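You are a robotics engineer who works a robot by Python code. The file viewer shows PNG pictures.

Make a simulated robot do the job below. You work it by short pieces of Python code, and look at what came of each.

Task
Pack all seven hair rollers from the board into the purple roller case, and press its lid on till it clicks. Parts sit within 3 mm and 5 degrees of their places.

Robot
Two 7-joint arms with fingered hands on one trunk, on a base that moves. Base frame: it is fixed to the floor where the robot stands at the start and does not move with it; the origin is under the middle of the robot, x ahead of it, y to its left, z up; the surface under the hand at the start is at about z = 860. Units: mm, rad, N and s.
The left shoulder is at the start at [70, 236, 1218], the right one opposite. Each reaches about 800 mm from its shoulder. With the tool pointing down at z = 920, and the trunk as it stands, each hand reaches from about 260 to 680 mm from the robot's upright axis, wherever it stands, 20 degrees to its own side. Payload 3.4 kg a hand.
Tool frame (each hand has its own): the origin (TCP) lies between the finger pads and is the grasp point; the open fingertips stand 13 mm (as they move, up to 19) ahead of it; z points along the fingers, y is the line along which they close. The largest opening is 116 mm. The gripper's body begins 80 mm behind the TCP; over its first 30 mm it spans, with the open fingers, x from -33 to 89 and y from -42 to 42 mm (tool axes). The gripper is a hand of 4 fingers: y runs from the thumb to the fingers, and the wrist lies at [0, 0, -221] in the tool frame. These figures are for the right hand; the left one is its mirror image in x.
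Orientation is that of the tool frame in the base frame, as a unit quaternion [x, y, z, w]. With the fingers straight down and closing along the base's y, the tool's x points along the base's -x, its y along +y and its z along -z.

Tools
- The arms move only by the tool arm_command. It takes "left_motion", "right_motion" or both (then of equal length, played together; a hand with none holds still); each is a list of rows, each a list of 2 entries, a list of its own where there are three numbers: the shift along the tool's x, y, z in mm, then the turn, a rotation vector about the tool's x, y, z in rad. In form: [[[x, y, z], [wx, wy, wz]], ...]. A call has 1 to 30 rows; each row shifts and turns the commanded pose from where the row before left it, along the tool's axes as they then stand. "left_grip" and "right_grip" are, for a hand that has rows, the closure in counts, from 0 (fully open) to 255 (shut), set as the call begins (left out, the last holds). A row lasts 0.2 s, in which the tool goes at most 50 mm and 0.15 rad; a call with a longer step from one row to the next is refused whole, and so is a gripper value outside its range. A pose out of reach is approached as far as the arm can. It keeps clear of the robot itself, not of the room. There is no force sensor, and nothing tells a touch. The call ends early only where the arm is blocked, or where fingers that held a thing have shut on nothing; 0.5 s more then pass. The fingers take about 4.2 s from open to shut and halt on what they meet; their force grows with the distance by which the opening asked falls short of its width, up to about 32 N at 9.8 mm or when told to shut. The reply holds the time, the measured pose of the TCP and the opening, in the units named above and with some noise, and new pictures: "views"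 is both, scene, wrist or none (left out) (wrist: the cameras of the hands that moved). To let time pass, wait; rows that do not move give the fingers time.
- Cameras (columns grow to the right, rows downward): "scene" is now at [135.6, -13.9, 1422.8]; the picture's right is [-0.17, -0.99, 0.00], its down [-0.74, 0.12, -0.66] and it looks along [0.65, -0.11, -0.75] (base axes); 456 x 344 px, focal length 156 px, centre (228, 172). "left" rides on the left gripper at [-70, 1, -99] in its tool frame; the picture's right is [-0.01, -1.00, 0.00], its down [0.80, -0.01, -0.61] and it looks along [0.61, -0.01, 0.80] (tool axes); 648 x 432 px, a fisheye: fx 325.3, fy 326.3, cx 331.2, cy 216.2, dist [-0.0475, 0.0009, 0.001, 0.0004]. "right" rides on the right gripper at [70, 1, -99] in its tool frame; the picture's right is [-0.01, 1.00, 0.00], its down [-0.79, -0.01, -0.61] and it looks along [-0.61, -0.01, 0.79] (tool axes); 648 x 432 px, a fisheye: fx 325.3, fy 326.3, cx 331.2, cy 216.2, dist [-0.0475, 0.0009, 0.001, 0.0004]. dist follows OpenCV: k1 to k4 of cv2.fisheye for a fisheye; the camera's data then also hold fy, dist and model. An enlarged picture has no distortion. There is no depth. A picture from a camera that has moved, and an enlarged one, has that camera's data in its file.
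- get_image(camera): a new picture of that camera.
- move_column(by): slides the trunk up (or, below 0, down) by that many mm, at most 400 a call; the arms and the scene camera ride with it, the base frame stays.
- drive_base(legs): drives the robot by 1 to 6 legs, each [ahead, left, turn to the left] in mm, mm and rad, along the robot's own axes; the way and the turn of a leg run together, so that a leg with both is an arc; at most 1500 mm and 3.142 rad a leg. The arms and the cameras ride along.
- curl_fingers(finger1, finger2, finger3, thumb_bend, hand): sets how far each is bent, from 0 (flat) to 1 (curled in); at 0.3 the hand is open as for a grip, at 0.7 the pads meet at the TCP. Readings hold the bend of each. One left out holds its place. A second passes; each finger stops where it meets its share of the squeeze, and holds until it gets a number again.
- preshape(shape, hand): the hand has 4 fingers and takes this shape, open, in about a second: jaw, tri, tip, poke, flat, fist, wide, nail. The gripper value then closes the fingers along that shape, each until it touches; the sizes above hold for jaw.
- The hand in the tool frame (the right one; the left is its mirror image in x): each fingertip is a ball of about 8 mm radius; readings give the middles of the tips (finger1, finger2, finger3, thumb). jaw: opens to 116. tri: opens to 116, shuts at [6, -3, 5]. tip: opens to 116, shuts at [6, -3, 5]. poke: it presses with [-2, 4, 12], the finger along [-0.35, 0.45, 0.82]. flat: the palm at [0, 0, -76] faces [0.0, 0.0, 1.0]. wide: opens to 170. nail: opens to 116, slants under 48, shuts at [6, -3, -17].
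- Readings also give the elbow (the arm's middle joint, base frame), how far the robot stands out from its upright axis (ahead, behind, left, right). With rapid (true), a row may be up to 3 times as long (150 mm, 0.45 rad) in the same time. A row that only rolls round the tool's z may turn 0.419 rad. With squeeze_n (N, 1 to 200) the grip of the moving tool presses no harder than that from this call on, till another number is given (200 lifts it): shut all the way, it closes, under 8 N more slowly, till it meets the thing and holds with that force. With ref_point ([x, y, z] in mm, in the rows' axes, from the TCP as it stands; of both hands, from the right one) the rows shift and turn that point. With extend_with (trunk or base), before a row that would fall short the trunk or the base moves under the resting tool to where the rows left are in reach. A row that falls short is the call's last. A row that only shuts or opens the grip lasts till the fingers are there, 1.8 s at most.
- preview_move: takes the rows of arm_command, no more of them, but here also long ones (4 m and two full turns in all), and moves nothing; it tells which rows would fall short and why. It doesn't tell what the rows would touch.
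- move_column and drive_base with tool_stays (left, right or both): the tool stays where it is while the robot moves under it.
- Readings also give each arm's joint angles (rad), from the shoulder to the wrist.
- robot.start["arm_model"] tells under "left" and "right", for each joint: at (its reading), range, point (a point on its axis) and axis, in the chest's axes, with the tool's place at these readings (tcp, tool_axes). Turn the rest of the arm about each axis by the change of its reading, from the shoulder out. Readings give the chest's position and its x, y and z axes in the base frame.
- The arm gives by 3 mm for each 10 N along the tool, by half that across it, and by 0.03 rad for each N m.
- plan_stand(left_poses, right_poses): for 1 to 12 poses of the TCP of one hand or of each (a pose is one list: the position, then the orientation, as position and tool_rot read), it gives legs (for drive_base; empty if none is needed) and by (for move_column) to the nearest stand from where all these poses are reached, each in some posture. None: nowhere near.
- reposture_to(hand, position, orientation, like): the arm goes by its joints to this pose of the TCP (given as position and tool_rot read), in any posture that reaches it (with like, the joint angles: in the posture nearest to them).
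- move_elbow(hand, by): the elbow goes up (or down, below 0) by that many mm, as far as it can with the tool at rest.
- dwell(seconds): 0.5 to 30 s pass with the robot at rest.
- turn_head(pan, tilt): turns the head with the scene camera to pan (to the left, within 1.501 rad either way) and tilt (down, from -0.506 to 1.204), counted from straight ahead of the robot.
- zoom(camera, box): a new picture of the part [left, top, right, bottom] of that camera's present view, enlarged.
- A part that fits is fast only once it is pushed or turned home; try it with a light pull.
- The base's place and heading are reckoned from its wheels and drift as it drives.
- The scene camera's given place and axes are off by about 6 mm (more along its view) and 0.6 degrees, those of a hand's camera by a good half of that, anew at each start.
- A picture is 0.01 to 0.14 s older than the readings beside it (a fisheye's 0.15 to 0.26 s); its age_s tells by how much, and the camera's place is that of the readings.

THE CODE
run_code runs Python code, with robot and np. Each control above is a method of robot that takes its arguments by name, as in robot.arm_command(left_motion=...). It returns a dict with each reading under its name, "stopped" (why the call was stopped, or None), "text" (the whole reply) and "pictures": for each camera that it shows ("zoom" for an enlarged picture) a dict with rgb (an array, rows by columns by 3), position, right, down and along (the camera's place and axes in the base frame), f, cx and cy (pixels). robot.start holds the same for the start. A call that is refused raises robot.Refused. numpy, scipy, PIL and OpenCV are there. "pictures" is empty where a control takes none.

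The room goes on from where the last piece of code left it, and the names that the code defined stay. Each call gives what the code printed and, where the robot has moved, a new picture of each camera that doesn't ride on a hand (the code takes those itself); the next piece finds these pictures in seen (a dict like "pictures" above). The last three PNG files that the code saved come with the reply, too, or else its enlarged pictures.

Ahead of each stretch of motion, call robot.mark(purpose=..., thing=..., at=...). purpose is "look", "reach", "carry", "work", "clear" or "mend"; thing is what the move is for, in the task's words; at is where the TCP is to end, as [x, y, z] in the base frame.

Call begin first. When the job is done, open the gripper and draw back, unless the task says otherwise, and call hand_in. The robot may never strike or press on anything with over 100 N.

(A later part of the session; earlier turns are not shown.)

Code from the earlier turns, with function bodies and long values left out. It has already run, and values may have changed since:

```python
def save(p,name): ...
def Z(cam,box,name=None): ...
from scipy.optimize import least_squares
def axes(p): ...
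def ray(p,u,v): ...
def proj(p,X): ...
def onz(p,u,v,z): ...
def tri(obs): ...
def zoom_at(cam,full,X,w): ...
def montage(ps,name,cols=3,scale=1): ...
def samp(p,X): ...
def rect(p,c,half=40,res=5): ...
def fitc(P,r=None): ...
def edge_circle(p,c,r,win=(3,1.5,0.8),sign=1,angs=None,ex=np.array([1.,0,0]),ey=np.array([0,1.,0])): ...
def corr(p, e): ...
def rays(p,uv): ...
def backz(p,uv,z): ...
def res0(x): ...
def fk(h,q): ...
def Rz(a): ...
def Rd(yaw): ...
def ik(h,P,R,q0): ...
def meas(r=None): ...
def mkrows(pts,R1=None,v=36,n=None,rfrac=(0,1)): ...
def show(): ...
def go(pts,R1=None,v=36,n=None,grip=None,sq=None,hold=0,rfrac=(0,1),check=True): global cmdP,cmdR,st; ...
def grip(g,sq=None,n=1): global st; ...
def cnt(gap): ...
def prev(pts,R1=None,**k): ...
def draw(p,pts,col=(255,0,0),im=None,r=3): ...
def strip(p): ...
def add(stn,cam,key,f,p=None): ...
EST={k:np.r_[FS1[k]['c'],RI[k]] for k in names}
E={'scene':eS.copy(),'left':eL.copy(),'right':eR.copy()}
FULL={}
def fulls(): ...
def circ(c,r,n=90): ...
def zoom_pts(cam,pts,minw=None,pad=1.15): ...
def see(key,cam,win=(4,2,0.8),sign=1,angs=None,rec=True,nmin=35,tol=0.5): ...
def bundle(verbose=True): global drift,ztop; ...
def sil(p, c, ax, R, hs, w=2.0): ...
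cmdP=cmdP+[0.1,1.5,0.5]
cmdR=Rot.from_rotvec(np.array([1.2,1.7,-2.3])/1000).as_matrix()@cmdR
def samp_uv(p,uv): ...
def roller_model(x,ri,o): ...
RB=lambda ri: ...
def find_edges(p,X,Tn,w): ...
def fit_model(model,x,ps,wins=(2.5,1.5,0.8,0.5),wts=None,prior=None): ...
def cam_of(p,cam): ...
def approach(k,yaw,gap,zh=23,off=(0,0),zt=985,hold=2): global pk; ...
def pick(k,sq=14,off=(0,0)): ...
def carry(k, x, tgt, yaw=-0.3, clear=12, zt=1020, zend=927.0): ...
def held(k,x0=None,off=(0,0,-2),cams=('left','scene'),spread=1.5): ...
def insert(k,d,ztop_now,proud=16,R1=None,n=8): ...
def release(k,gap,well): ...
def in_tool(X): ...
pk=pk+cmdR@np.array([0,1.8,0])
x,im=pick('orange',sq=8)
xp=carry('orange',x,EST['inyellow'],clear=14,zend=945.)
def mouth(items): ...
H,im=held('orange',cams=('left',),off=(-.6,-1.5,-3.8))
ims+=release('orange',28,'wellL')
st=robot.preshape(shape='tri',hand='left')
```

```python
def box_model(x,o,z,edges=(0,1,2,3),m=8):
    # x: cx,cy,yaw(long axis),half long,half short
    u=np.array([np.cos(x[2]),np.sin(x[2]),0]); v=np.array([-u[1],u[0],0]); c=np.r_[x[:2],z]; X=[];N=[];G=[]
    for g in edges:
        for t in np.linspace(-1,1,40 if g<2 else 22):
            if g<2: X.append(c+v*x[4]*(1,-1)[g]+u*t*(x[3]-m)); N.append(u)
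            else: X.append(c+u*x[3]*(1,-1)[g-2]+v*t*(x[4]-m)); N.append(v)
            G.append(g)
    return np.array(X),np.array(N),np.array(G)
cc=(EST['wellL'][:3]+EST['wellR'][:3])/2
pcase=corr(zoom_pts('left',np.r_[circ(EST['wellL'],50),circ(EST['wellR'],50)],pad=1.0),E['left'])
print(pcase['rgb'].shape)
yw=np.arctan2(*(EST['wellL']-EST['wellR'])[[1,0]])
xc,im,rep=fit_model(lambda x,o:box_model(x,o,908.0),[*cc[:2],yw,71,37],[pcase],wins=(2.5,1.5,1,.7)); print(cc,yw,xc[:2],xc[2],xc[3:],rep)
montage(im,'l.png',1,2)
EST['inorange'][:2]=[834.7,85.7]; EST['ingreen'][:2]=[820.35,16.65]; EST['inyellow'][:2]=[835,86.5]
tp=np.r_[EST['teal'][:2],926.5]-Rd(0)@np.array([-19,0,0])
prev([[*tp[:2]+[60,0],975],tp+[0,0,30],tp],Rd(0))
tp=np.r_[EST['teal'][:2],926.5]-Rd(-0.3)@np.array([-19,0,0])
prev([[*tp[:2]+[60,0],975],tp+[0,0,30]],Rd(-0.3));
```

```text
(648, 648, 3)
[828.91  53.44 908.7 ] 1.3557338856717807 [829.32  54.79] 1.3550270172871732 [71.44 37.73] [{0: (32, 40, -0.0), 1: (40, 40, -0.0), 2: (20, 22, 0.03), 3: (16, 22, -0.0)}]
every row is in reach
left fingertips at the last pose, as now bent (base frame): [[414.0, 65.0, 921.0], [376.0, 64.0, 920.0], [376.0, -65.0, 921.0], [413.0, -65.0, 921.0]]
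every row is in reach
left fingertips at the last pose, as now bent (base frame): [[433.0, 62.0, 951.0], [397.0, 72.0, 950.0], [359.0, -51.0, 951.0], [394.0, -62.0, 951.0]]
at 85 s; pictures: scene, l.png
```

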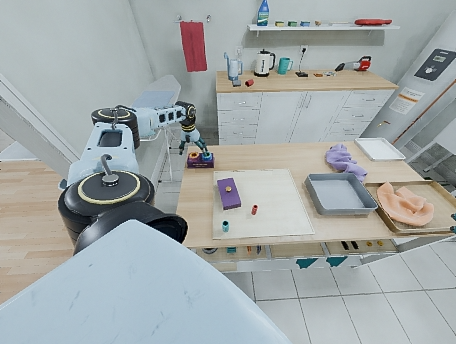

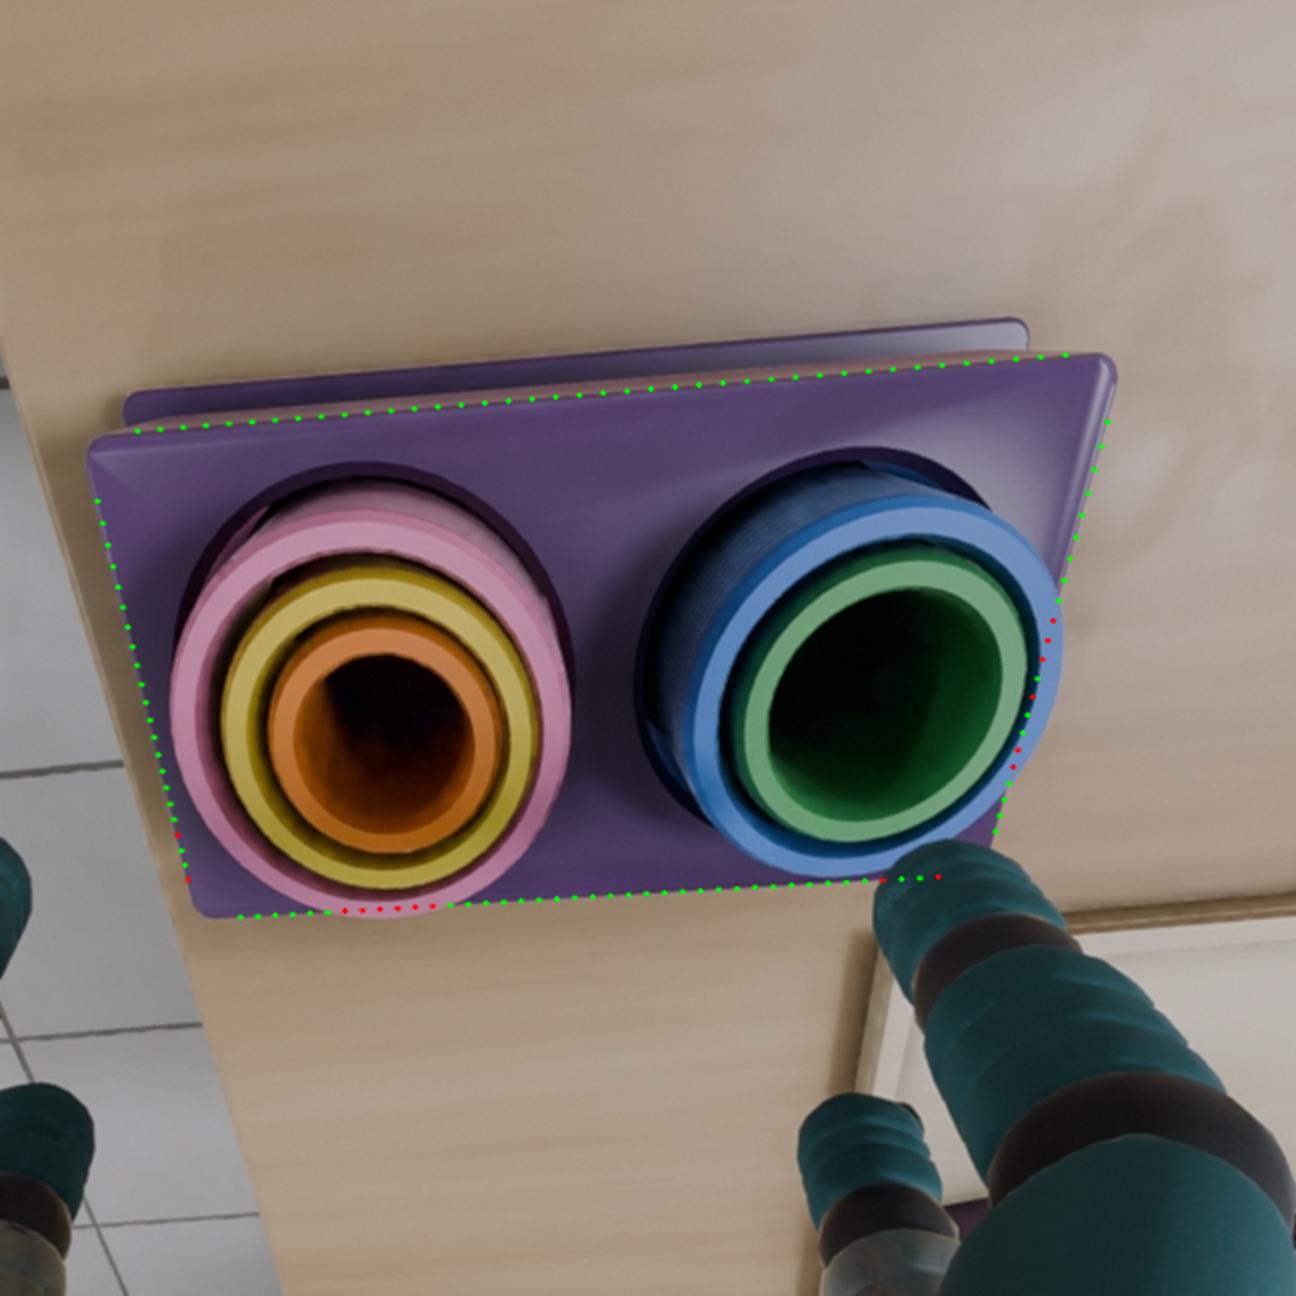

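```python
pk=np.r_[EST['teal'][:2],926.5]-Rd(-0.3)@np.array([-6,0,0])
go([[*(cmdP[:2]+[-60,-12]),984],[*pk[:2]+[40,8],972],pk+[0,0,25]],Rd(-0.3),grip=cnt(44),hold=2,v=44)
fulls(); f,i1=see('teal','scene',win=(1.8,.8),rec=False)
H,im=held('teal',x0=np.r_[EST['teal'][:3],0,0],cams=('left',)); print(in_tool(H['left'][:3]))
montage([FULL['left']]+im+[i1],'zc.png',3)
```

```text
t 88.4 stop None P [408.9   0.7 951.7] dP [-0.94 -1.63  0.2 ] dR(mrad) [ 3.36 -4.55  2.91] gap 42.6 chest [63.0, 108.7, 1317.3] base [58.3, 110.6, -1.013]
  tips [[-19.3, 30.3, 5.8], [19.1, 29.7, 4.8], [19.0, -30.0, 5.6], [-17.7, -30.7, 5.1]] bend [0.55, 0.55, 0.55, 0.55] q [1.103, 1.333, -1.714, 2.452, -2.121, 1.295, 0.351]
teal   scene  [415.88   0.95 928.64] d [0.31 0.39] D 20.38 n 65 rms 0.14 ok
held left top [416.33   0.83 928.62] bottom [415.81   1.02] tilt mrad [-8.83  3.02] in tool [-6.65  0.49 22.88] score 1.00 [{0: (72, 72, 0.0), 1: (40, 40, 0.0), 2: (30, 30, 0.0)}]
[-6.2   1.75 23.47]
at 88 s; pictures: scene, zc.png
```

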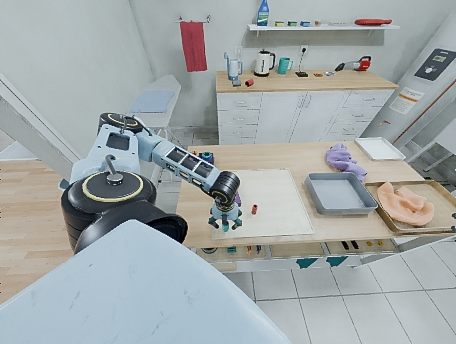

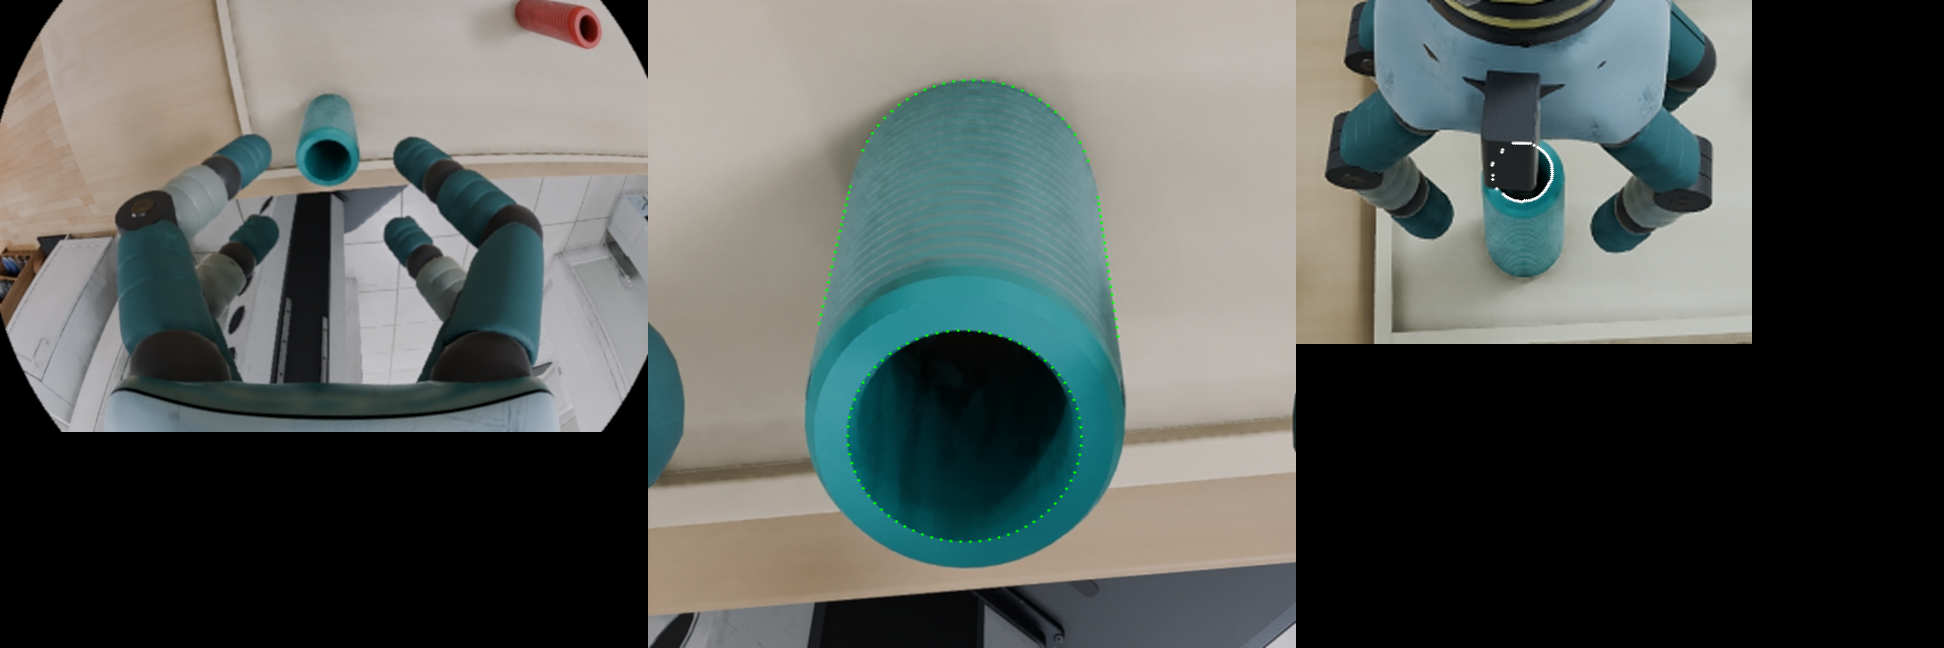

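```python
it=in_tool(H['left'][:3]); pk=cmdP+cmdR@(it-np.array([-19.1,0.2,-2.8]))
robot.mark(purpose='reach',thing='teal hair roller',at=pk.tolist())
go([pk+[0,0,15],pk],n=3,sq=14,hold=1)
fulls(); H,im=held('teal',x0=np.r_[EST['teal'][:3],0,0],cams=('left',)); print(in_tool(H['left'][:3]))
montage([FULL['left']]+im,'zc.png',2)
```

```text
t 89.4 stop None P [397.4   6.8 924.6] dP [-0.57 -0.82 -0.63] dR(mrad) [ 3.36 -4.55  2.91] gap 42.6 chest [63.1, 108.7, 1317.3] base [58.3, 110.6, -1.013]
  tips [[-19.3, 30.3, 5.8], [19.1, 29.7, 4.8], [19.0, -30.0, 5.6], [-17.7, -30.7, 5.1]] bend [0.55, 0.55, 0.55, 0.55] q [1.033, 1.286, -1.758, 2.421, -2.227, 1.255, 0.407]
held left top [415.37   1.35 925.5 ] bottom [414.83   1.37] tilt mrad [-8.87  0.31] in tool [-18.47  -0.85  -0.27] score 0.99 [{0: (70, 72, -0.01), 1: (40, 40, -0.01), 2: (30, 30, -0.01)}]
[-17.89  -0.82  -1.52]
at 89 s; pictures: scene, zc.png
```

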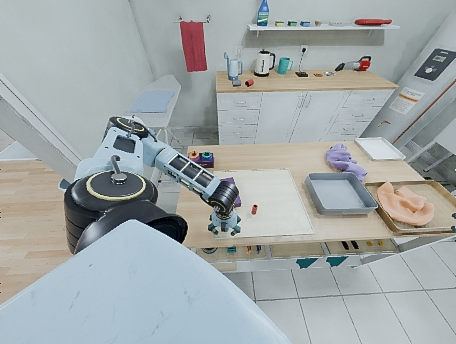

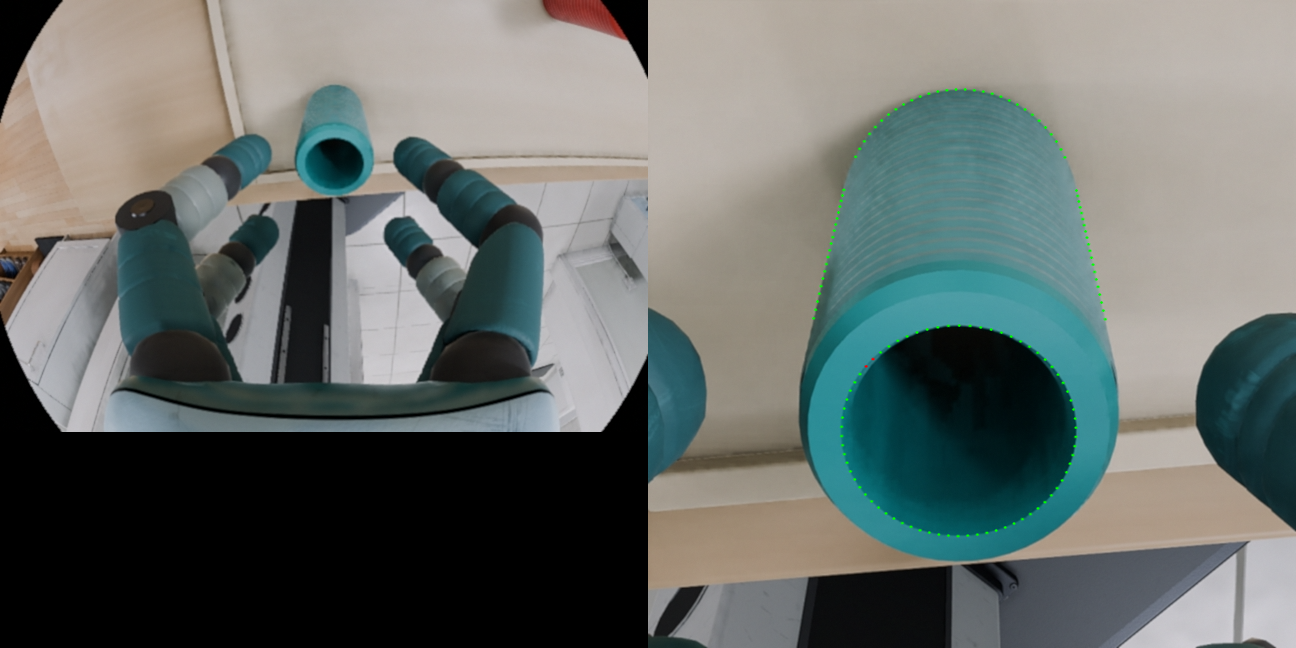

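```python
st=robot.curl_fingers(finger1=0.7,thumb_bend=0.7,hand='left'); show()
fulls(); H,im=held('teal',x0=np.r_[EST['teal'][:3],0,0],cams=('left',)); print(in_tool(H['left'][:3]))
montage([FULL['left']]+im,'zc.png',2)
```

```text
t 90.9 stop None P [397.3   6.8 924.8] dP [-0.67 -0.82 -0.43] dR(mrad) [ 3.36 -4.55  2.91] gap 23.2 chest [62.9, 108.7, 1317.3] base [58.3, 110.6, -1.013]
  tips [[-19.1, 31.4, 8.9], [19.1, 29.7, 4.8], [19.0, -30.0, 5.6], [-19.9, -7.2, 5.3]] bend [0.53, 0.55, 0.55, 0.7] q [1.033, 1.286, -1.758, 2.423, -2.229, 1.255, 0.407]
held left top [418.15   3.39 928.27] bottom [416.62   3.83] tilt mrad [-25.49   7.37] in tool [-20.53   1.92  -3.03] score 0.49 [{0: (27, 72, 0.02), 1: (13, 40, -0.01), 2: (29, 30, 0.0)}]
[-20.02   1.92  -4.  ]
at 91 s; pictures: scene, zc.png
```

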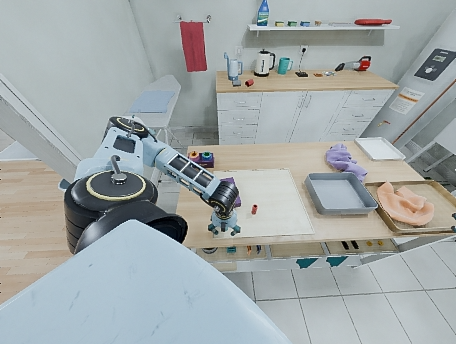

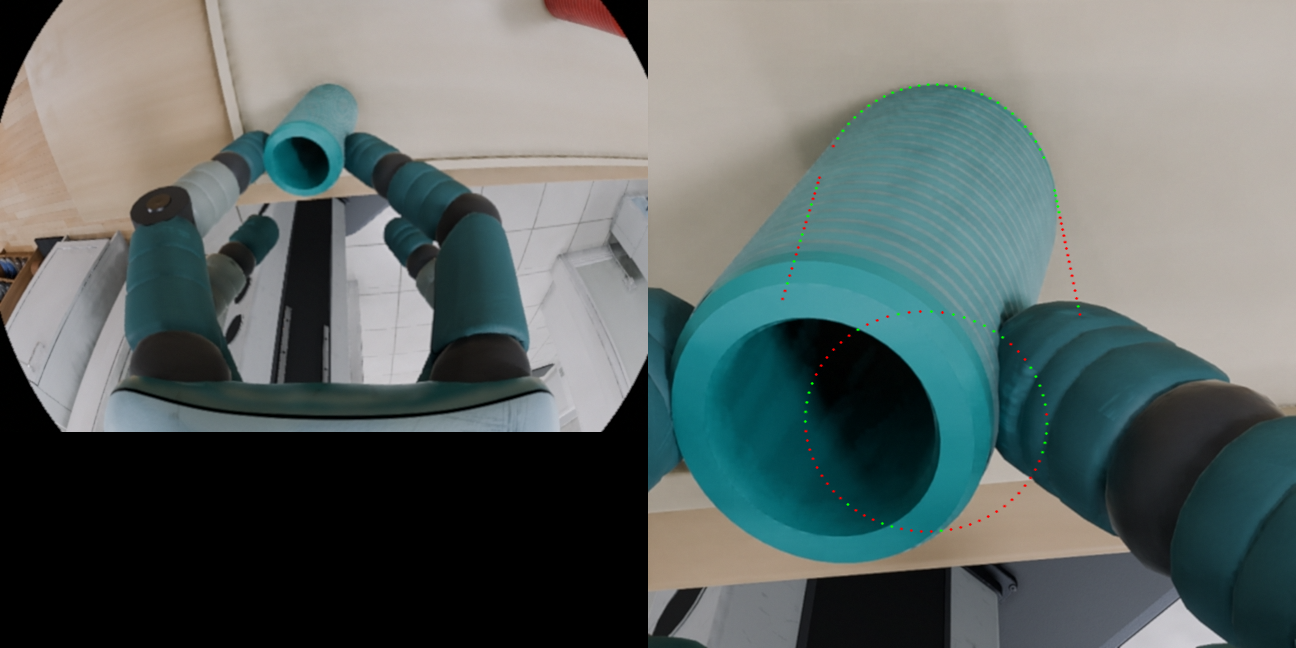

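```python
robot.mark(purpose='mend',thing='teal hair roller',at=cmdP.tolist())
grip(cnt(42),n=3)
fulls(); f,i1=see('teal','scene',win=(3,1.5,.8),rec=False)
H,im=held('teal',x0=np.r_[EST['teal'][:3],0,0],cams=('left',)); print(in_tool(H['left'][:3]))
montage([FULL['left']]+im,'zc.png',2)
```

```text
t 92.4 stop None P [397.3   6.9 924.5] dP [-0.67 -0.72 -0.73] dR(mrad) [ 3.36 -4.55  2.91] gap 42.5 chest [63.0, 108.7, 1317.3] base [58.3, 110.6, -1.013]
  tips [[-18.9, 30.0, 4.3], [19.1, 29.7, 4.8], [19.0, -30.0, 5.6], [-18.8, -28.6, 4.9]] bend [0.55, 0.55, 0.55, 0.55] q [1.033, 1.286, -1.758, 2.421, -2.227, 1.253, 0.407]
teal   scene  [417.51   1.07 928.64] d [1.94 0.51] D 19.61 n 33 rms 0.22 BAD
held left top [417.31   3.05 927.63] bottom [416.78   3.13] tilt mrad [-8.74  1.36] in tool [-19.82   1.35  -2.39] score 1.00 [{0: (72, 72, 0.0), 1: (40, 40, 0.0), 2: (30, 30, 0.0)}]
[-19.38   1.34  -3.63]
at 92 s; pictures: scene, zc.png
```

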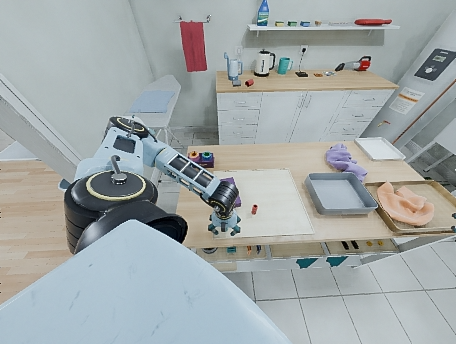

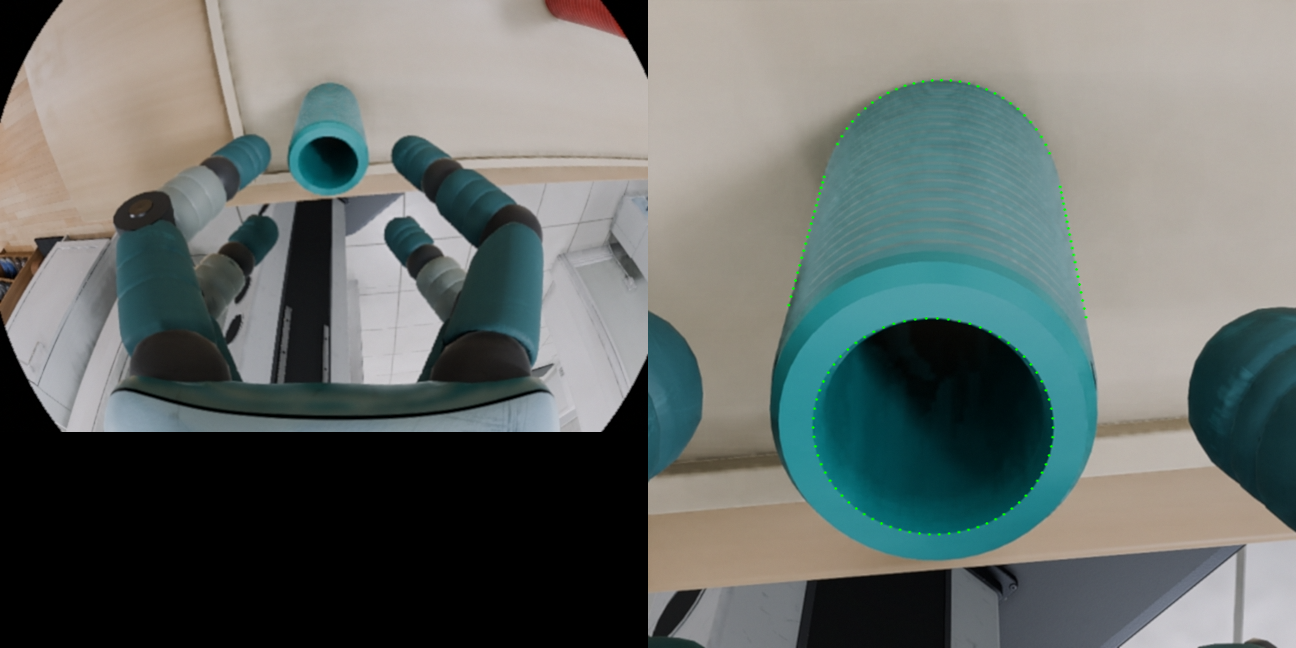

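```python
robot.mark(purpose='reach',thing='teal hair roller',at=cmdP.tolist())
grip(cnt(20),sq=30)
fulls(); H,im=held('teal',x0=H['left'],cams=('left',)); print(in_tool(H['left'][:3]))
montage([FULL['left']]+im,'zc.png',2)
```

```text
t 93.9 stop None P [397.3   6.9 924.5] dP [-0.67 -0.72 -0.73] dR(mrad) [ 3.36 -4.55  2.91] gap 23.5 chest [63.0, 108.7, 1317.3] base [58.3, 110.6, -1.013]
  tips [[-18.8, 18.6, 3.7], [18.9, 6.5, -1.4], [19.5, -6.0, 0.6], [-17.7, -19.3, 2.8]] bend [0.63, 0.72, 0.72, 0.61] q [1.033, 1.286, -1.758, 2.421, -2.227, 1.253, 0.407]
held left top [416.55   2.38 929.11] bottom [415.66   1.69] tilt mrad [-14.99 -11.55] in tool [-19.3    0.48  -3.88] score 0.99 [{0: (71, 72, -0.0), 1: (40, 40, -0.0), 2: (30, 30, -0.0)}]
[-18.87   0.48  -5.11]
at 94 s; pictures: scene, zc.png
```

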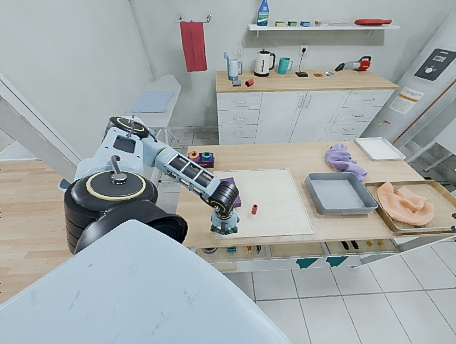

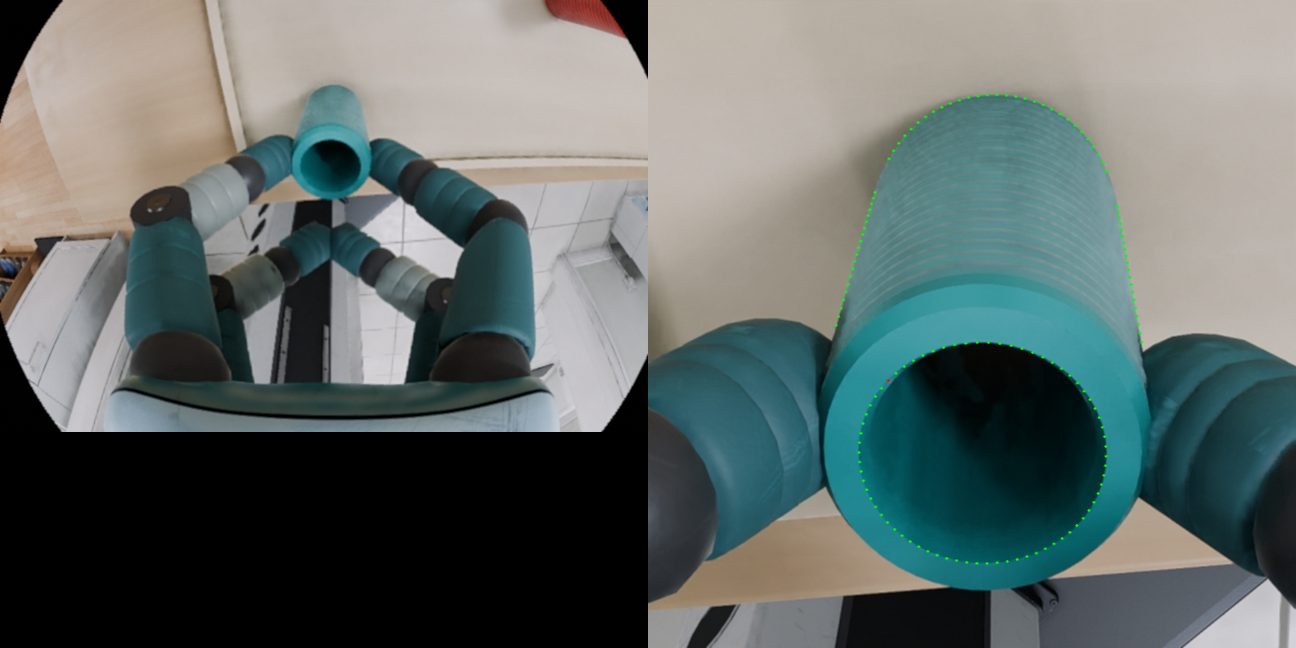

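```python
x=H['left']; R1=Rd(-0.3)
ob=cmdR.T@(np.r_[x[:2]+60*x[3:5],x[2]-60]-cmdP); ot=cmdR.T@(x[:3]-cmdP)
P1=EST['ingreen'][:3]+[0.3,0.8,14]-R1@ob
pts=[cmdP+[4,1,35],cmdP+[45,10,75],[*(P1[:2]-[25,0]),1016],P1]
path=prev(pts,R1,v=40); print(path[:7])
robot.mark(purpose='carry',thing='teal hair roller',at=[float(P1[0]),float(P1[1]),945.])
go(pts,R1,v=40,hold=2); fulls()
top=cmdP+cmdR@ot; bot=cmdP+cmdR@ob; xp=np.r_[top,(bot-top)[:2]/60]
ims=mouth([('ingreen','left',np.r_[-85:50:3]),('wellR','left',np.r_[-85:50:3]),('ingreen','scene',np.r_[110:270:3]),('inorange','scene',None)])
H,im=held('teal',x0=xp); montage(ims+im,'zc.png',3); print(in_tool(H['left'][:3]))
```

```text
every row is in reach
left fingertips at the last pose, as now bent (base frame): [[825.0, 35.0, 997.0], [785.0, 34.0, 1002.0], [781.0, 22.0, 1001.0], [813.0, -1.0, 998.0]]
[[ 398.75    7.81  930.96]
 [ 402.75    8.74  947.78]
 [ 416.04   11.71  973.08]
 [ 448.26   15.69  991.21]
 [ 485.71   17.45  998.06]
 [ 523.59   18.64 1002.33]
 [ 561.59   19.56 1005.35]]
t 99.0 stop None P [ 801.5   21.5 1001.1] dP [-1.47 -1.89  0.28] dR(mrad) [ 3.66 -2.58  2.91] gap 22.9 chest [64.2, 108.1, 1317.8] base [58.3, 110.6, -1.013]
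  tips [[-18.8, 18.6, 3.7], [18.3, 6.7, -0.2], [19.3, -6.6, 0.0], [-18.9, -19.3, 3.2]] bend [0.63, 0.71, 0.71, 0.61] q [1.295, 1.241, -1.508, 1.023, -1.546, 1.354, -1.077]
ingreenleft   [820.4   17.95 930.7 ] d [0.05 1.3 ] D 33.07 n 45 rms 0.11 BAD
    fixed r [820.91  17.61]
wellR  left   [822.43  19.89 908.7 ] d [1.06 0.99] D 58.61 n 45 rms 0.02 ok
    fixed r [822.44  19.88]
ingreenscene  [820.33  16.59 930.7 ] d [-0.02 -0.06] D 32.07 n 54 rms 0.10 ok
    fixed r [820.28  16.59]
inorangescene  [834.98  85.63 930.7 ] d [ 0.28 -0.07] D 26.06 n 90 rms 0.10 ok
    fixed r [834.98  85.62]
held left top [ 821.14   16.97 1005.79] bottom [821.61  18.07] tilt mrad [ 7.76 18.26] in tool [-19.26  -0.76  -4.97] score 0.98 [{0: (70, 72, -0.0), 1: (39, 40, -0.0), 2: (30, 30, -0.0)}]
held scene top [ 818.82   16.21 1005.8 ] bottom [819.63  17.37] tilt mrad [13.5  19.36] in tool [-17.26  -2.17  -4.97] score 0.81 [{0: (72, 72, 0.06), 1: (20, 40, -0.03), 2: (23, 30, 0.06)}]
[-19.12  -0.6   -4.76]
at 99 s; pictures: scene, zc.png
```

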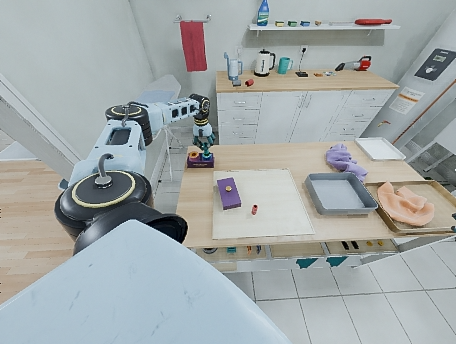

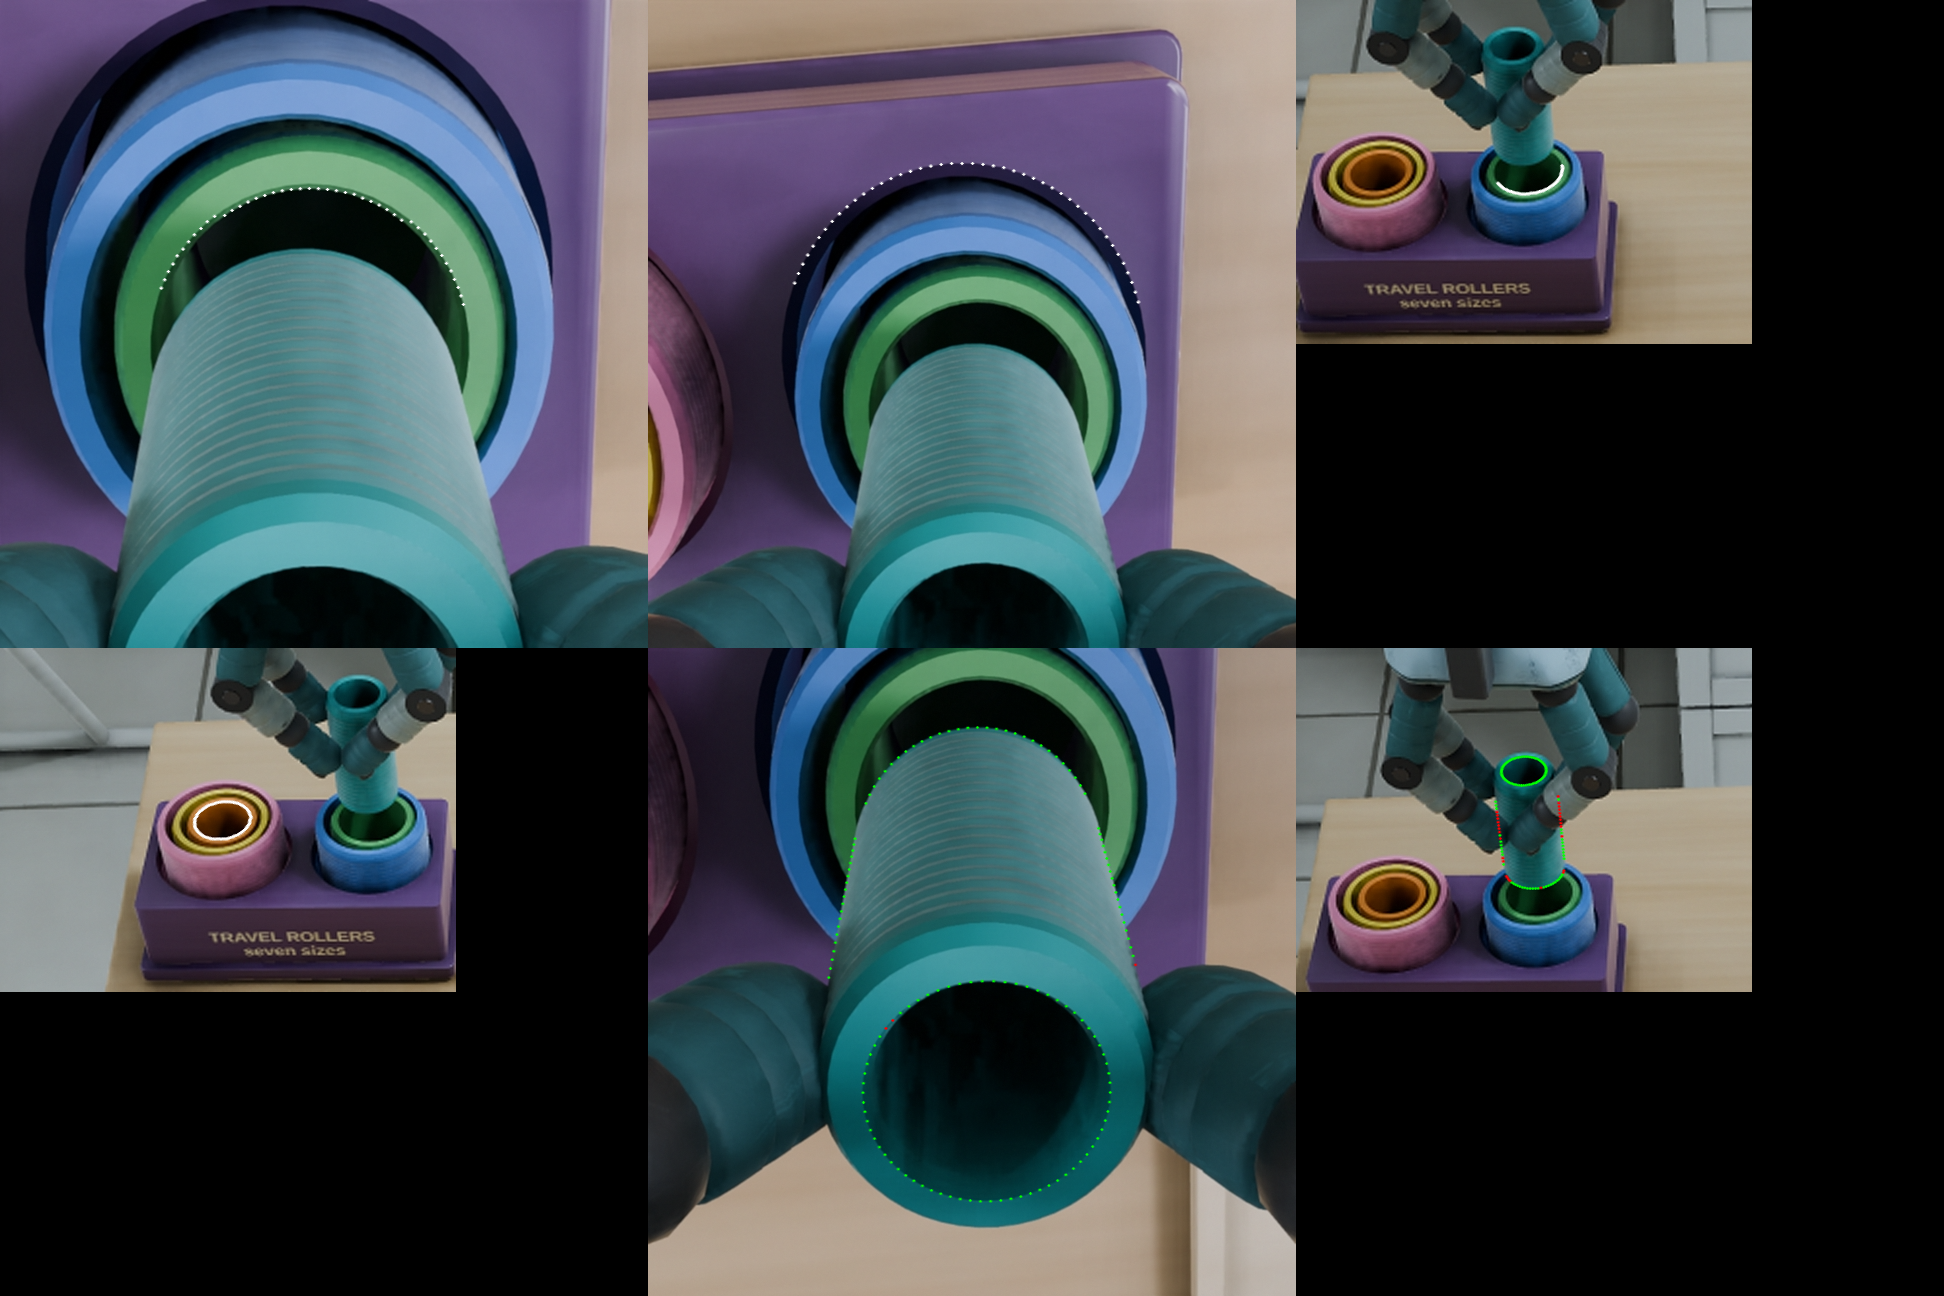

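```python
def insert2(d0,d1,ztop_now,proud,R1=None,n=8):
    a_=cmdP[:2]+d0; b_=cmdP[:2]+d1; z1=cmdP[2]-(ztop_now-930.7)+proud
    go([[*a_,cmdP[2]-5],[*a_,cmdP[2]-12],[*a_,z1+22],[*b_,z1]],R1,n=n,rfrac=(0,.18),hold=1)
    fulls()
insert2((0,-0.1),(1.4,2.8),1005.2,18.2)
H,im=held('teal',cams=('left',),off=(-18.5,-1.5,-4.8)); print(in_tool(H['left'][:3]))
ims=mouth([('wellR','left',np.r_[-70:40:3]),('inorange','left',None)])
montage(ims+im,'zc.png',3)
```

```text
t 101.5 stop None P [802.7  24.5 944.1] dP [-1.67 -1.69 -0.42] dR(mrad) [ 3.66 -2.58  2.91] gap 23.2 chest [64.2, 108.0, 1317.8] base [58.3, 110.6, -1.013]
  tips [[-18.8, 18.6, 3.7], [18.3, 6.7, -0.2], [19.3, -6.6, 0.0], [-18.9, -19.3, 3.2]] bend [0.63, 0.71, 0.72, 0.61] q [1.176, 1.155, -1.52, 0.89, -1.499, 1.229, -1.134]
held left top [822.83  18.05 949.52] bottom [823.05  19.11] tilt mrad [ 3.61 17.68] in tool [-20.04  -2.32  -5.  ] score 0.76 [{0: (71, 72, 0.01), 1: (23, 40, 0.01), 2: (14, 30, -0.06)}]
[-19.08  -0.57  -4.76]
wellR  left   [822.05  18.88 908.7 ] d [ 0.69 -0.02] D 58.63 n 37 rms 0.02 ok
    fixed r [822.08  18.87]
inorangeleft   [835.55  85.54 930.7 ] d [ 0.85 -0.16] D 26.11 n 73 rms 0.09 ok
    fixed r [835.6   85.55]
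at 101 s; pictures: scene, zc.png
```

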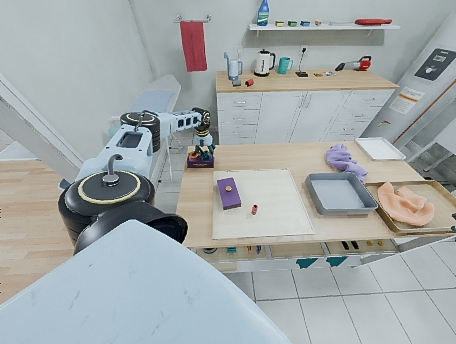

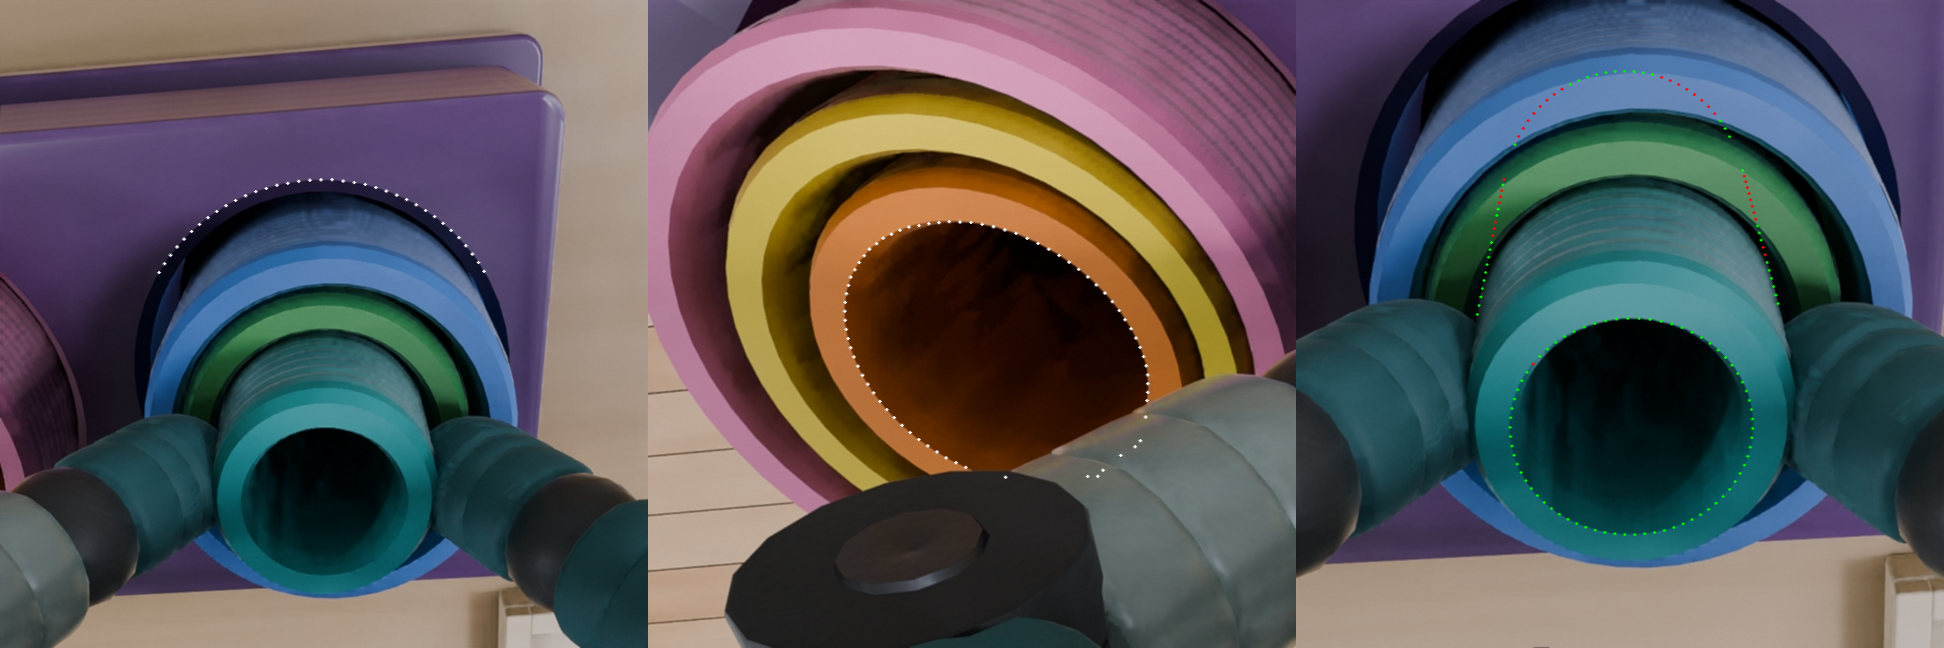

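```python
ims=release('teal',38,'wellR')
ims+=mouth([('ingreen','left',None),('inblue','left',None),('wellR','left',np.r_[-70:40:3]),('ingreen','scene',None)])
montage(ims[:2],'zc.png',2)
```

```text
t 102.7 stop None P [802.8  24.5 944.2] dP [-1.57 -1.69 -0.32] dR(mrad) [ 3.66 -2.58  2.91] gap 37.0 chest [64.2, 108.0, 1317.8] base [58.3, 110.6, -1.013]
  tips [[-18.6, 26.8, 5.1], [19.1, 26.1, 3.9], [19.1, -26.1, 4.1], [-19.2, -27.1, 5.1]] bend [0.57, 0.58, 0.58, 0.57] q [1.176, 1.155, -1.52, 0.89, -1.501, 1.229, -1.134]
inteal left   [822.68  19.07 930.7 ] d [1.31 0.17] D 20.15 n 88 rms 0.08 ok
inteal scene  [822.28  18.9  930.7 ] d [0.91 0.  ] D 20.14 n 89 rms 0.12 ok
ingreenleft   [821.83  18.36 930.7 ] d [1.48 1.71] D 32.06 n 83 rms 0.09 ok
    fixed r [821.82  18.35]
inblue left   [821.13  17.74 930.7 ] d [ 0.13 -0.06] D 44.02 n 80 rms 0.12 ok
    fixed r [821.14  17.75]
wellR  left   [822.06  18.91 908.7 ] d [0.69 0.01] D 58.63 n 37 rms 0.02 ok
    fixed r [822.08  18.9 ]
ingreenscene  [821.33  18.23 930.7 ] d [0.98 1.58] D 32.09 n 89 rms 0.09 ok
    fixed r [821.34  18.23]
at 103 s; pictures: scene, zc.png
```

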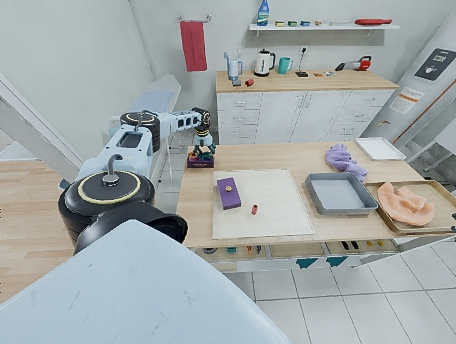

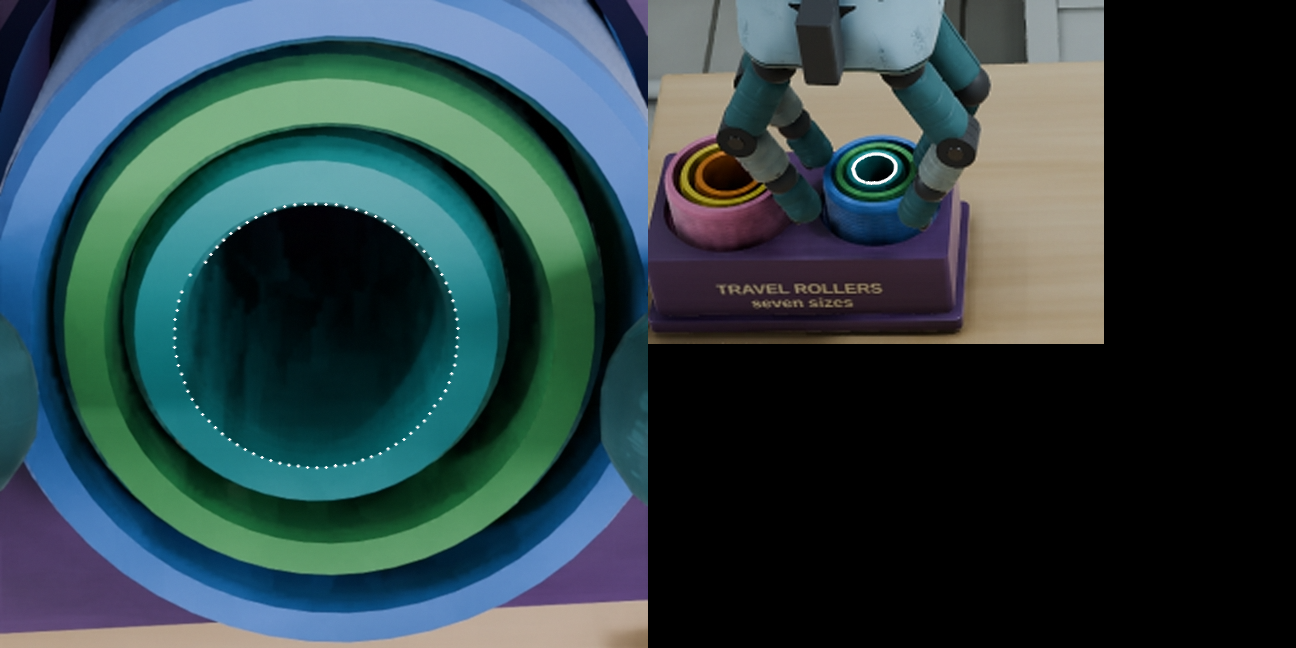

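```python
EST['inteal'][:2]=[822.1,19.0]; EST['ingreen'][:2]=[821.2,18.3]; EST['inblue'][:2]=[820.45,17.8]
fs=approach('red',-0.3,38,off=(-18.4,-1.2),zt=980)
H,im=held('red',x0=np.r_[EST['red'][:3],0,0],cams=('left',)); print(in_tool(H['left'][:3]))
```

```text
t 106.6 stop None P [ 438.2 -132.   948.4] dP [-2.85 -1.28 -1.1 ] dR(mrad) [ 3.36 -4.55  2.91] gap 36.9 chest [63.2, 108.4, 1317.7] base [58.3, 110.6, -1.013]
  tips [[-18.6, 26.8, 5.1], [18.8, 27.2, 5.2], [19.0, -26.8, 4.1], [-19.2, -27.1, 5.1]] bend [0.57, 0.57, 0.57, 0.57] q [1.185, 0.932, -1.599, 1.974, -1.923, 1.36, 0.23]
red    left   [ 458.6  -137.08  928.64] d [0.33 0.23] D 14.10 n 90 rms 0.09 ok
red    scene  [ 458.36 -137.13  928.64] d [0.09 0.17] D 14.11 n 90 rms 0.09 ok
held left top [ 458.98 -137.2   929.51] bottom [ 458.47 -137.12] tilt mrad [-8.47  1.25] in tool [-19.04  -0.89  19.99] score 0.99 [{0: (70, 72, 0.02), 1: (40, 40, 0.0), 2: (30, 30, 0.0)}]
[-19.9    0.75  20.39]
at 107 s; pictures: scene, zc.png
```

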